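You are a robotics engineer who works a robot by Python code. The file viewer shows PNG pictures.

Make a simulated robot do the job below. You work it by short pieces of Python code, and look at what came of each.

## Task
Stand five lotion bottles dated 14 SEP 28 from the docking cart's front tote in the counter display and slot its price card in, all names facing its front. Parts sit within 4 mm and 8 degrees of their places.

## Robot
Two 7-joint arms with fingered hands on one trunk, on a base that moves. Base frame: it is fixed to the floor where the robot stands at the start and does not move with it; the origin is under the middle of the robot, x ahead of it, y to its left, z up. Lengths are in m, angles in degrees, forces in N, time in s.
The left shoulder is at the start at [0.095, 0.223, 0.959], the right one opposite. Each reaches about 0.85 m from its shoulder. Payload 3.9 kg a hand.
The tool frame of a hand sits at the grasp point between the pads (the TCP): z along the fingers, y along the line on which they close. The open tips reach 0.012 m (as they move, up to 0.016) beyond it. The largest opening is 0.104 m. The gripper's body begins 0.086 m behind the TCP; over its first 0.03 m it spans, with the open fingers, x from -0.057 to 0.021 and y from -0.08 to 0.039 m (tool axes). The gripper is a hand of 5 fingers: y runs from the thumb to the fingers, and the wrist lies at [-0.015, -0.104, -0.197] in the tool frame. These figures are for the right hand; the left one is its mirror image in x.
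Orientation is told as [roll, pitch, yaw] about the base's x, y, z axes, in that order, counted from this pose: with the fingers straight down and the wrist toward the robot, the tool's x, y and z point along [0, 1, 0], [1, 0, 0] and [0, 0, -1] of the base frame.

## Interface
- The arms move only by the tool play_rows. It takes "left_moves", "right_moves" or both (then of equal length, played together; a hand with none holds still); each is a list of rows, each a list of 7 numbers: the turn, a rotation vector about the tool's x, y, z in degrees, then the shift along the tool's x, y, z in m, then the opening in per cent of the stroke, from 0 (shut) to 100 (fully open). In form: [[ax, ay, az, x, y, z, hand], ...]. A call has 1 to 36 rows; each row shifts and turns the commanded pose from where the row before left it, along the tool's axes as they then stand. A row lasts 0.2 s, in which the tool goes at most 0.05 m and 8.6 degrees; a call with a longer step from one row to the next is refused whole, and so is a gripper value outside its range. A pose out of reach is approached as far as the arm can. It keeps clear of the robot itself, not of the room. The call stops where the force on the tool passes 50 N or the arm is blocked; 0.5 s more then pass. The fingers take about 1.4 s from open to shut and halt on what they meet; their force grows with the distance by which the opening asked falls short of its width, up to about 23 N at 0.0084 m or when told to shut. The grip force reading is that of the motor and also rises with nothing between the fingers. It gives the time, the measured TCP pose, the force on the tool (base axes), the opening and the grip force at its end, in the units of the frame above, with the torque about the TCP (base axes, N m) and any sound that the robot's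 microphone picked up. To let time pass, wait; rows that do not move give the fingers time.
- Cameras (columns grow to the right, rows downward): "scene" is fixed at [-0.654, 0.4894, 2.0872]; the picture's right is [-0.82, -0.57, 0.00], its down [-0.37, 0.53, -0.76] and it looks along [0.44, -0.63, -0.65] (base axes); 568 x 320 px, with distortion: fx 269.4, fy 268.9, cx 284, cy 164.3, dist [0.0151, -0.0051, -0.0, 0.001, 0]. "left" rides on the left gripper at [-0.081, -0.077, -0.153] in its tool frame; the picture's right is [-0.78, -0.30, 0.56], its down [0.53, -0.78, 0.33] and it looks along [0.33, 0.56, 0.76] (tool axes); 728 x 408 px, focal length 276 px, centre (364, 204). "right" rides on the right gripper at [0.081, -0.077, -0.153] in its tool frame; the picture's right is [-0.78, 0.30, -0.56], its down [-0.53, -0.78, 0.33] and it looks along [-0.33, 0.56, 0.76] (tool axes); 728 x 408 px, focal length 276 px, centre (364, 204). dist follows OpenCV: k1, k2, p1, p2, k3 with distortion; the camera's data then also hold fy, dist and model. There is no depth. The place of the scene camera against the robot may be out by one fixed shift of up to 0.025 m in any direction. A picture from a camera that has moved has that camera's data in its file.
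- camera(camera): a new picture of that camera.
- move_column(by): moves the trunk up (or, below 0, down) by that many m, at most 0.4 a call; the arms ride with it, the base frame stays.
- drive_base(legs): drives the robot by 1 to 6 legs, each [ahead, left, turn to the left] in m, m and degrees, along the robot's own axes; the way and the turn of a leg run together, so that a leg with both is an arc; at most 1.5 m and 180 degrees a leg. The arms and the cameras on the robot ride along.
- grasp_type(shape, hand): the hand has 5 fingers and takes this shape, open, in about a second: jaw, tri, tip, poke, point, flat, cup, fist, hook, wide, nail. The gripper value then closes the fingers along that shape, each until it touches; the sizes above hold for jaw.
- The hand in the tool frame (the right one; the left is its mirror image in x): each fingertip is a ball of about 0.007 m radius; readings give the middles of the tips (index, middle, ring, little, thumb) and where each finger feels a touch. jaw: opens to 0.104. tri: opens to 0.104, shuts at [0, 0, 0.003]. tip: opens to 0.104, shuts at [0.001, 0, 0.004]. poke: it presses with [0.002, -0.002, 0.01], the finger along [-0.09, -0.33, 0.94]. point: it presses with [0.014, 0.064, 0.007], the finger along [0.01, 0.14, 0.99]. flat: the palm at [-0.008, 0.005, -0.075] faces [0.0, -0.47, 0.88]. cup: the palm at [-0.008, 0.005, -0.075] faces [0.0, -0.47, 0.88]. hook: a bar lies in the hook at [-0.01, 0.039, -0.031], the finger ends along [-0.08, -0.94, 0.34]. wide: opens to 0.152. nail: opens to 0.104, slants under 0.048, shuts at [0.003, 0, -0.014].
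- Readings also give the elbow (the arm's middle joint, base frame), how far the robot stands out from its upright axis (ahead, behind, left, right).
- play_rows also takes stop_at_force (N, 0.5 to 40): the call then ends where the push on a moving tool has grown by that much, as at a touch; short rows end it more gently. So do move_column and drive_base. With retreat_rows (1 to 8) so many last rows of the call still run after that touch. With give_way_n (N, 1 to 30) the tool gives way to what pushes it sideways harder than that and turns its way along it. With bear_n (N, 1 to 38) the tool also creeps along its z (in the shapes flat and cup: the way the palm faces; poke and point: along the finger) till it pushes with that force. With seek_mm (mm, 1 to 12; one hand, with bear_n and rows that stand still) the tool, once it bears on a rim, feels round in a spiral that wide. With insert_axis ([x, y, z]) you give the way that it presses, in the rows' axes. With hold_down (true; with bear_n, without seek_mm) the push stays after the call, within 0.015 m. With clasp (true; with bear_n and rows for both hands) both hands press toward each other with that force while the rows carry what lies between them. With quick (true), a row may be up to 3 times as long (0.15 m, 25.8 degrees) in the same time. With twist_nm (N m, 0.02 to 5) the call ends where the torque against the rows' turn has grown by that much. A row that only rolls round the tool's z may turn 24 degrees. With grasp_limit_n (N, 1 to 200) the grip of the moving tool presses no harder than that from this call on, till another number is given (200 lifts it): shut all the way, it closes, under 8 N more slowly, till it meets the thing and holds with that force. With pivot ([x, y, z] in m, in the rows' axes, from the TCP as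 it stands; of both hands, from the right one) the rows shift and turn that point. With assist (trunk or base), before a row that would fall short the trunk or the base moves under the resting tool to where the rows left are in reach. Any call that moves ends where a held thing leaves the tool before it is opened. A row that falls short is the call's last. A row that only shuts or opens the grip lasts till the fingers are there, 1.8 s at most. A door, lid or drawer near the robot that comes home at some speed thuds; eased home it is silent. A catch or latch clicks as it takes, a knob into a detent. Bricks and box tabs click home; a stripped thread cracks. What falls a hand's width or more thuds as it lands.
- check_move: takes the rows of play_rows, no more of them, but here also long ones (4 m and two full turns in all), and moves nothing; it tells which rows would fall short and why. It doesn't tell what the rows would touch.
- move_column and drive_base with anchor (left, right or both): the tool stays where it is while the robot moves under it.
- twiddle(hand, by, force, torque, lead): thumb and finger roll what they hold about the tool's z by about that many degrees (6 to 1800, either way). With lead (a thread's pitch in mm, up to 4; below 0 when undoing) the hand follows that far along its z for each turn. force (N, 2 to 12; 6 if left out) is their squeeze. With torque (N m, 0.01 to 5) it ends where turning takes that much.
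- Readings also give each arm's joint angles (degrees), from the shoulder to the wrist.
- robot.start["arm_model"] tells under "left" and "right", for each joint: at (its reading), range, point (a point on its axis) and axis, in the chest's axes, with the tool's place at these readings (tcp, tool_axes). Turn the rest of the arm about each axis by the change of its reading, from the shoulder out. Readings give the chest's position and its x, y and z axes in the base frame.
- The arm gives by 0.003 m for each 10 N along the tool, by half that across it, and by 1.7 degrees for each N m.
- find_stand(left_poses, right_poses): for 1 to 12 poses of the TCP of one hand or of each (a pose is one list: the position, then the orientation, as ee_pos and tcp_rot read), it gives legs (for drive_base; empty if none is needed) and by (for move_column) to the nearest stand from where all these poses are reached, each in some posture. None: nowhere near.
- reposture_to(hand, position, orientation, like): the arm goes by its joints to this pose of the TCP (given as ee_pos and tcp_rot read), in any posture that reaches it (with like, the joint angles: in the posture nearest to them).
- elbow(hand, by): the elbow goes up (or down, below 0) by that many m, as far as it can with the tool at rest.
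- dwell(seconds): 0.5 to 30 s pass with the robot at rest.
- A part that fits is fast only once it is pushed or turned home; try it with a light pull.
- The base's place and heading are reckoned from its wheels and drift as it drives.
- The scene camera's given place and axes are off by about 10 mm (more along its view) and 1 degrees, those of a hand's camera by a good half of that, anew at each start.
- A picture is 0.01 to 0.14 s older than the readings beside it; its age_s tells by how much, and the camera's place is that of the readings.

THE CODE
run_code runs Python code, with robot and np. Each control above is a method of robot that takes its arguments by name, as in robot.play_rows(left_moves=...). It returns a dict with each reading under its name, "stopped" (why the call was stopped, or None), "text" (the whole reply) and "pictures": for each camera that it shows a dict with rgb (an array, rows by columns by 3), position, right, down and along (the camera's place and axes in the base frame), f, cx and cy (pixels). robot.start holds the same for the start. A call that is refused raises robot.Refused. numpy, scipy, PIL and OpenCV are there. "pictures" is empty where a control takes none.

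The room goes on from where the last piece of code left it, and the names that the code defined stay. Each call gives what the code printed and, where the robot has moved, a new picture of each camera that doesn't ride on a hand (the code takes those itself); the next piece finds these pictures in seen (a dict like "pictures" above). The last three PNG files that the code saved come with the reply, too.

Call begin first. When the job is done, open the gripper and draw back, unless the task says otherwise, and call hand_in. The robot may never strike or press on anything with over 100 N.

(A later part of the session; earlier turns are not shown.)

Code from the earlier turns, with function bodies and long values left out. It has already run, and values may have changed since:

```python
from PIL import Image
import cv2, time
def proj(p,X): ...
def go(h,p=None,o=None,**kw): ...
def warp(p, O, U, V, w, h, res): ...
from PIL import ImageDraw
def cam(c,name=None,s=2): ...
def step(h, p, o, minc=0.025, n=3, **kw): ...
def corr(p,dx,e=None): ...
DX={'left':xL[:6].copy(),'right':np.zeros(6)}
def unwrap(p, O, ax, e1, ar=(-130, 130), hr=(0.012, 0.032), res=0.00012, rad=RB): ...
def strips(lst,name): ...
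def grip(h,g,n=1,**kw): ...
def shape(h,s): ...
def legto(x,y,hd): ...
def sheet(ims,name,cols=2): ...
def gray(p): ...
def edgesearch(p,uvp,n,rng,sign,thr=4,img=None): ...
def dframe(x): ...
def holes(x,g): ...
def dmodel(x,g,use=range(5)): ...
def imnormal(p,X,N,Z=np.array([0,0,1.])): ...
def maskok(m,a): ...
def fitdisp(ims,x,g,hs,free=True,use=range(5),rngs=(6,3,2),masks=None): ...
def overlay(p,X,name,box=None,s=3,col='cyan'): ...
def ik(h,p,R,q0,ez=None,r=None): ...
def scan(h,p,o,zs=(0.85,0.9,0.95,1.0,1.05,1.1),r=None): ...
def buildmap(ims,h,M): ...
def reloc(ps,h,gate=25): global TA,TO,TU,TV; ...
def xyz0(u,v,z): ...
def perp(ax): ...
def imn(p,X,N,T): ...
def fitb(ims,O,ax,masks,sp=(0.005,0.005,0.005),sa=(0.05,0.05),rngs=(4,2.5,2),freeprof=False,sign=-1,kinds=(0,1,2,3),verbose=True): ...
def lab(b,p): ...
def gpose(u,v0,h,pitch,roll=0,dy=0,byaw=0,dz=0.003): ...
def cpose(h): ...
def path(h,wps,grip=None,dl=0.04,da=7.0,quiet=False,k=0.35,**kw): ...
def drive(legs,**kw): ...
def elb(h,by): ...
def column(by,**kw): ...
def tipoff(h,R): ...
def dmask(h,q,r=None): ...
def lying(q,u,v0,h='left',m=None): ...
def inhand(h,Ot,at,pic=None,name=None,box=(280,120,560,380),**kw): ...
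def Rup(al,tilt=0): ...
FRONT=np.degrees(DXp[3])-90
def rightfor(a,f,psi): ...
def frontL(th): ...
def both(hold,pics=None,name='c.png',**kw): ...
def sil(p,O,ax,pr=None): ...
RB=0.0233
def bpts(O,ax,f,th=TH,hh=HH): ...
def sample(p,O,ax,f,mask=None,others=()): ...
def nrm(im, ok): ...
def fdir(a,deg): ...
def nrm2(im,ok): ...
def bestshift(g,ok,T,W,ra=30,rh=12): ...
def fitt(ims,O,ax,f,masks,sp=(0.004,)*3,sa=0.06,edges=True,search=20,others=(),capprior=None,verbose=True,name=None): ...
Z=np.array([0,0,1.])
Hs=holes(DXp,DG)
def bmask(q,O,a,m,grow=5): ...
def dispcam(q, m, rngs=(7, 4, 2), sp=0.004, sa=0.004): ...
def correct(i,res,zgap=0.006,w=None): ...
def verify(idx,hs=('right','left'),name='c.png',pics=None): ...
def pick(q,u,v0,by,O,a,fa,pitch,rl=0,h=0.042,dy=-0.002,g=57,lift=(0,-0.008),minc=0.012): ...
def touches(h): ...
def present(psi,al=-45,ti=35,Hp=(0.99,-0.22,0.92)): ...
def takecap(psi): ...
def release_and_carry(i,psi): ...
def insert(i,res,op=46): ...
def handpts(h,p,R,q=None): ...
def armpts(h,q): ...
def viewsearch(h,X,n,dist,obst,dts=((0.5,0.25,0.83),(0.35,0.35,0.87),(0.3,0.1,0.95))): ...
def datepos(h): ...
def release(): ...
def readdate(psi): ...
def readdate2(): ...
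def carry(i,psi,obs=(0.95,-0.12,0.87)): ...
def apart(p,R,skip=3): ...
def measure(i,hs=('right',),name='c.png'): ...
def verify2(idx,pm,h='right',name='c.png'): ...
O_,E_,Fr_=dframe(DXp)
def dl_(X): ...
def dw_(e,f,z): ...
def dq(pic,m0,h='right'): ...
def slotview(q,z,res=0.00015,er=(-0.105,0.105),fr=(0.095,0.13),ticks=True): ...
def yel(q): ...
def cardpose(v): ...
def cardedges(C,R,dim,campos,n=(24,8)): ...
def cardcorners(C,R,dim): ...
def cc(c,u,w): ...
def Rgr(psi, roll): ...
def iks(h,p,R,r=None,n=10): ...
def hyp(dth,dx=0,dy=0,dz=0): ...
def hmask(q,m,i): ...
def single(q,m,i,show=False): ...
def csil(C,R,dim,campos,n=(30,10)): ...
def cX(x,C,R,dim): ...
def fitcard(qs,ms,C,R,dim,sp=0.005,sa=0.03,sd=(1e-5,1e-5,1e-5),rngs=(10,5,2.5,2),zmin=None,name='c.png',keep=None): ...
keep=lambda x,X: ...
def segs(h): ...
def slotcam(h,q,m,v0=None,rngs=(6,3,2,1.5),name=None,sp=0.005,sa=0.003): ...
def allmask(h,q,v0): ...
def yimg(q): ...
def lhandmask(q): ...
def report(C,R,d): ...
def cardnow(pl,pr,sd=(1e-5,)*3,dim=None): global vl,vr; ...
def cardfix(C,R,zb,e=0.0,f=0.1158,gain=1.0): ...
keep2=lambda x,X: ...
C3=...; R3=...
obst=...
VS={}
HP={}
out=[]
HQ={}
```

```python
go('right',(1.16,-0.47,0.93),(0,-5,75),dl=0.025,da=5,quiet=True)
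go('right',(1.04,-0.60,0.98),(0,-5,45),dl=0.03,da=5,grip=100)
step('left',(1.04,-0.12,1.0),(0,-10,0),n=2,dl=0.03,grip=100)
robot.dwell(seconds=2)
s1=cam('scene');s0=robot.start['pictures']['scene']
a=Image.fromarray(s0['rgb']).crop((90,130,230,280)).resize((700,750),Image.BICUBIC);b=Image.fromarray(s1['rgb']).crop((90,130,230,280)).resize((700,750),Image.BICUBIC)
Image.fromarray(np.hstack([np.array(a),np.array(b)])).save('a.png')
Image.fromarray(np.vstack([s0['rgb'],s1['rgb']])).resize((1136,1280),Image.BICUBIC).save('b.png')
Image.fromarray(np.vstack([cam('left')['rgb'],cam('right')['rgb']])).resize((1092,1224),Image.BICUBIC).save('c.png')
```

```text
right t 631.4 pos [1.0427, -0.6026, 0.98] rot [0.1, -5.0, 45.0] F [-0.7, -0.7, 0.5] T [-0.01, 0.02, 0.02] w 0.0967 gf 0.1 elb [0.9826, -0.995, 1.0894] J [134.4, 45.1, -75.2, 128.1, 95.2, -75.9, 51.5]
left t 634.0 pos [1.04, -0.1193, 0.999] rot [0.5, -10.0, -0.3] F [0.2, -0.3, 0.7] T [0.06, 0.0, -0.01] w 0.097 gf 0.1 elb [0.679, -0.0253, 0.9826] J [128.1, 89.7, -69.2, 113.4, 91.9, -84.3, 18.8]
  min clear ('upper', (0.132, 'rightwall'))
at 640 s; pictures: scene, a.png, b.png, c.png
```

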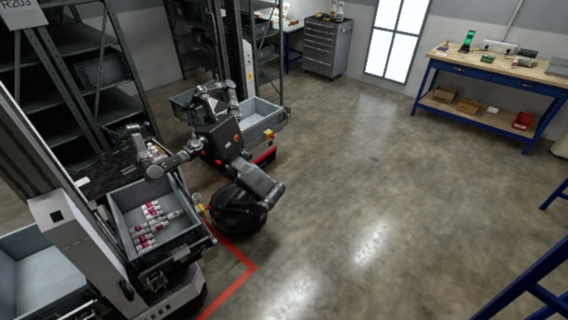

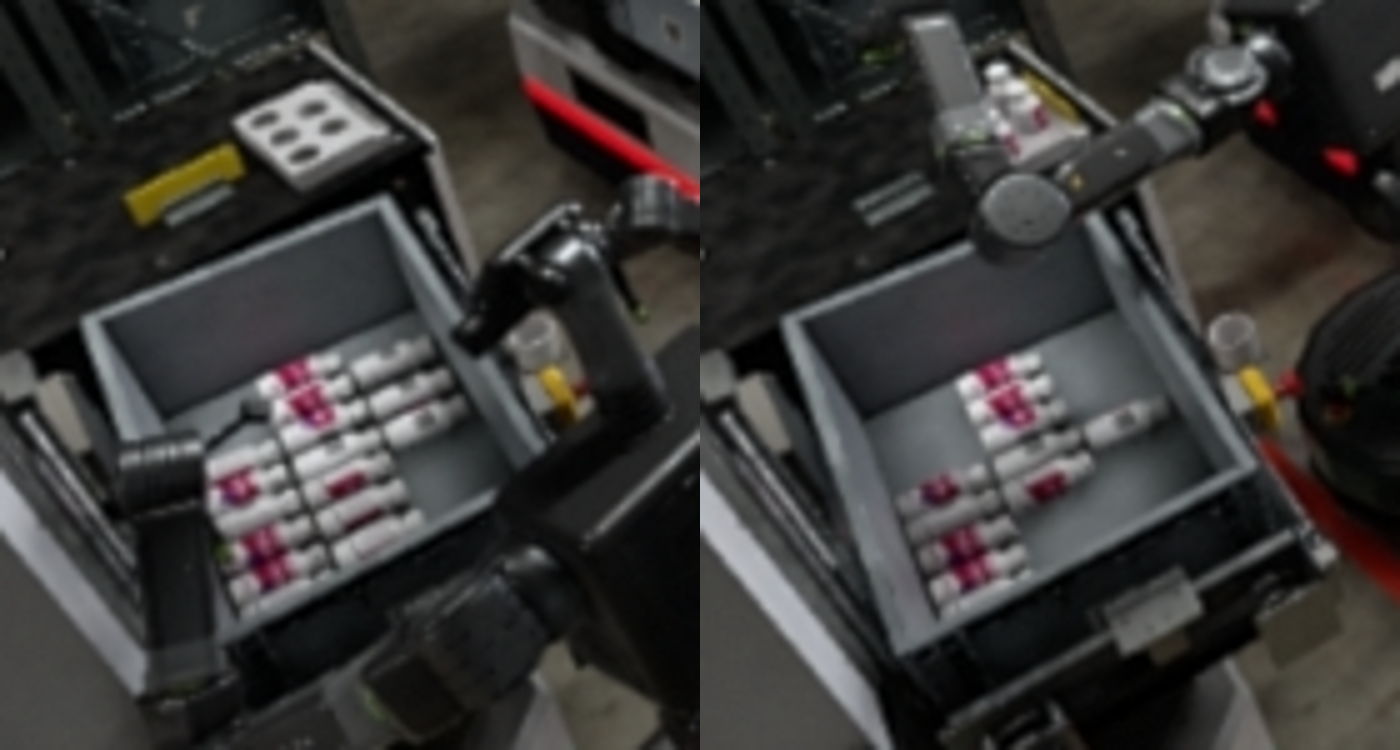

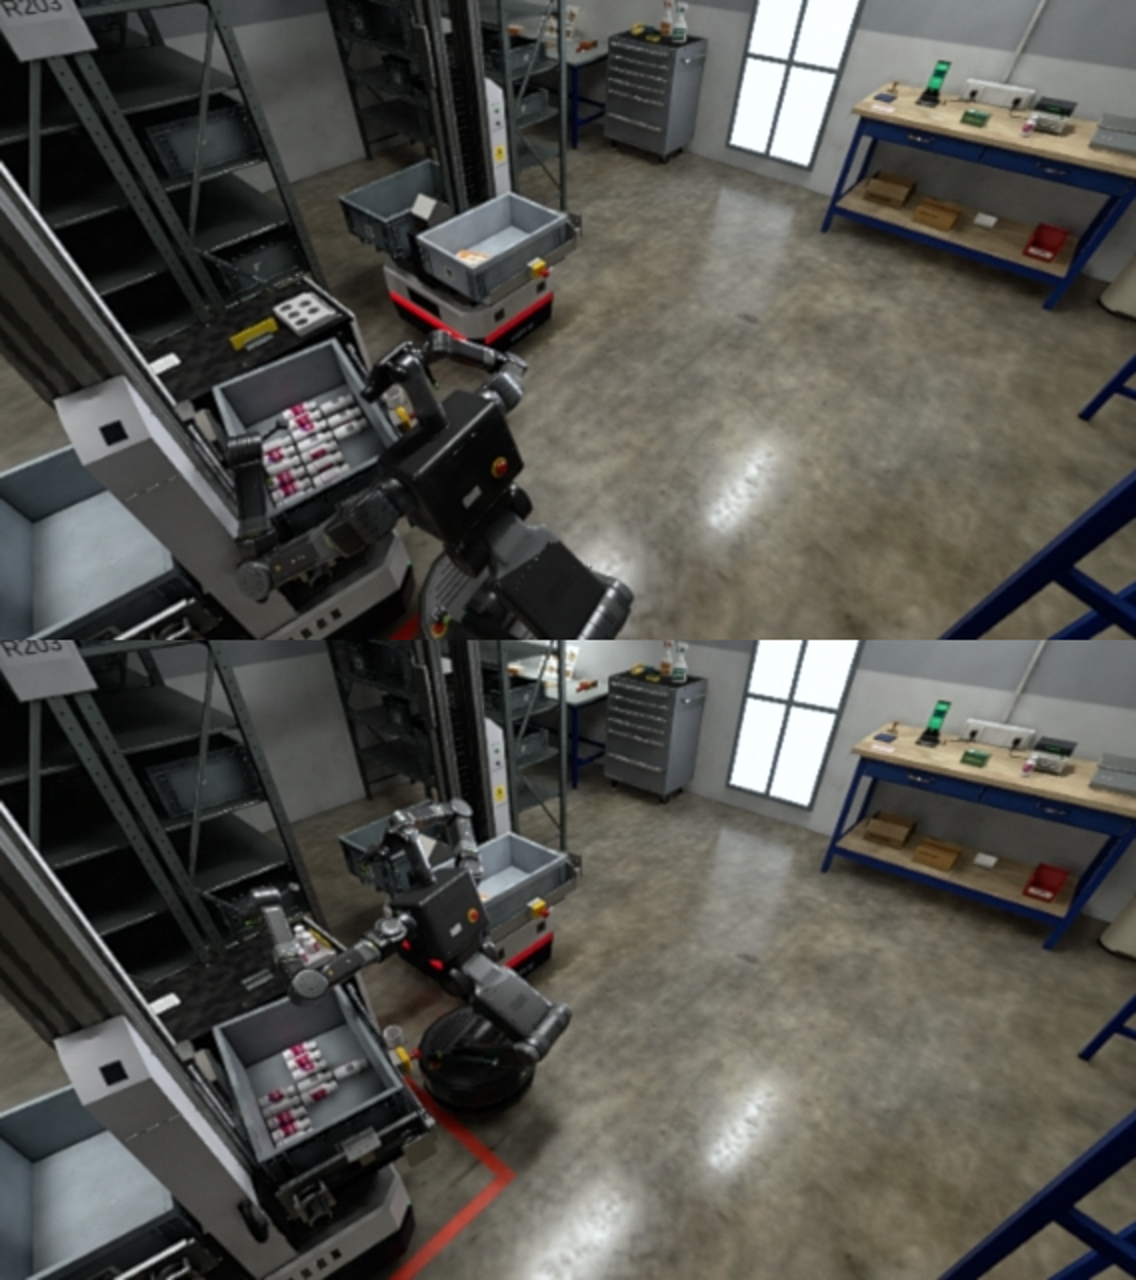

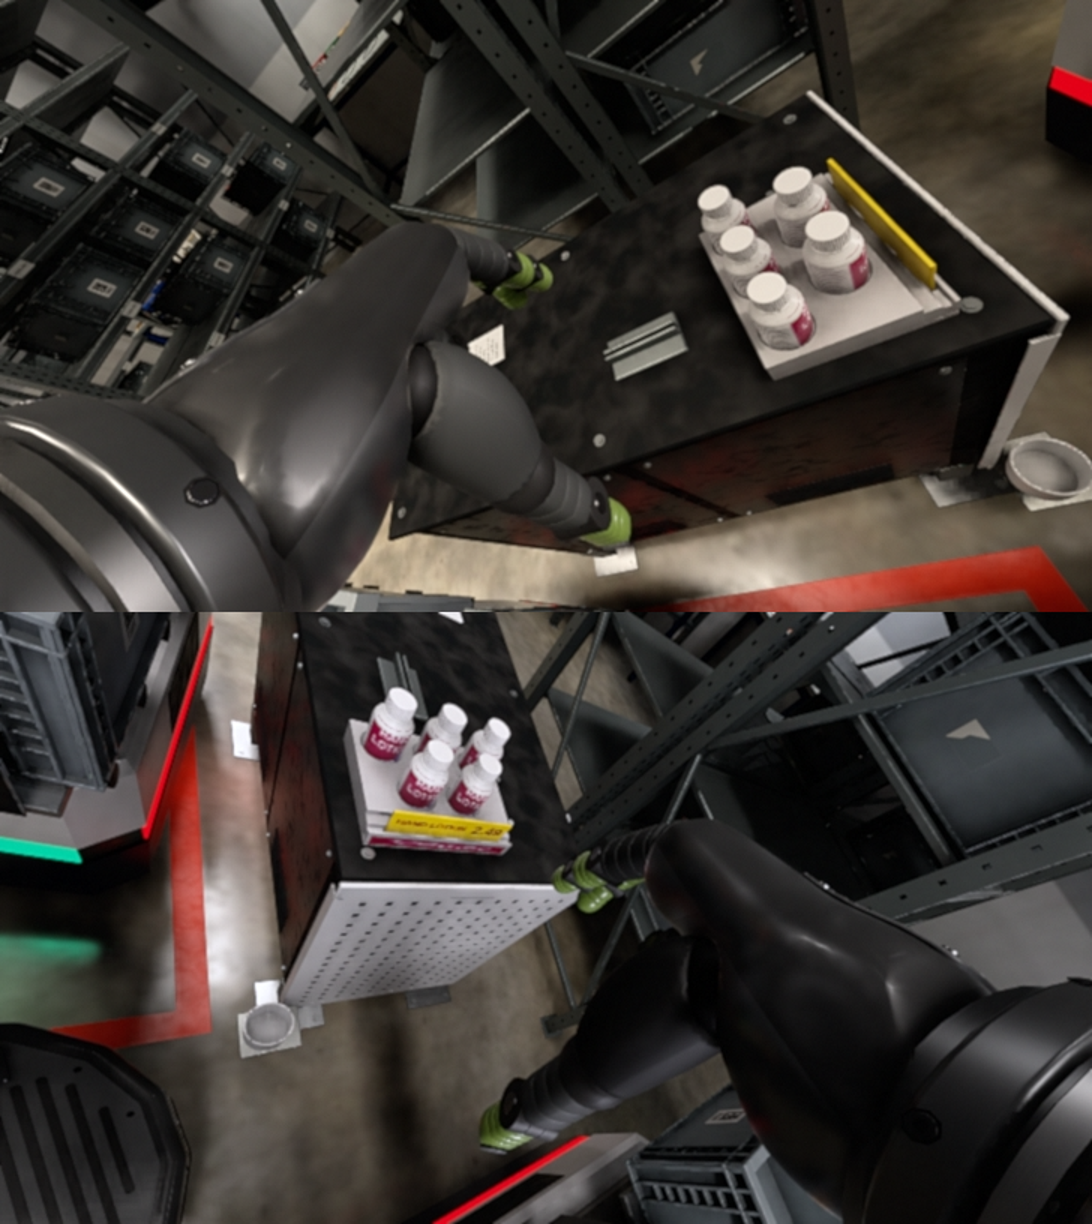

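Request:
hand_in()

```text
Handed in.
```

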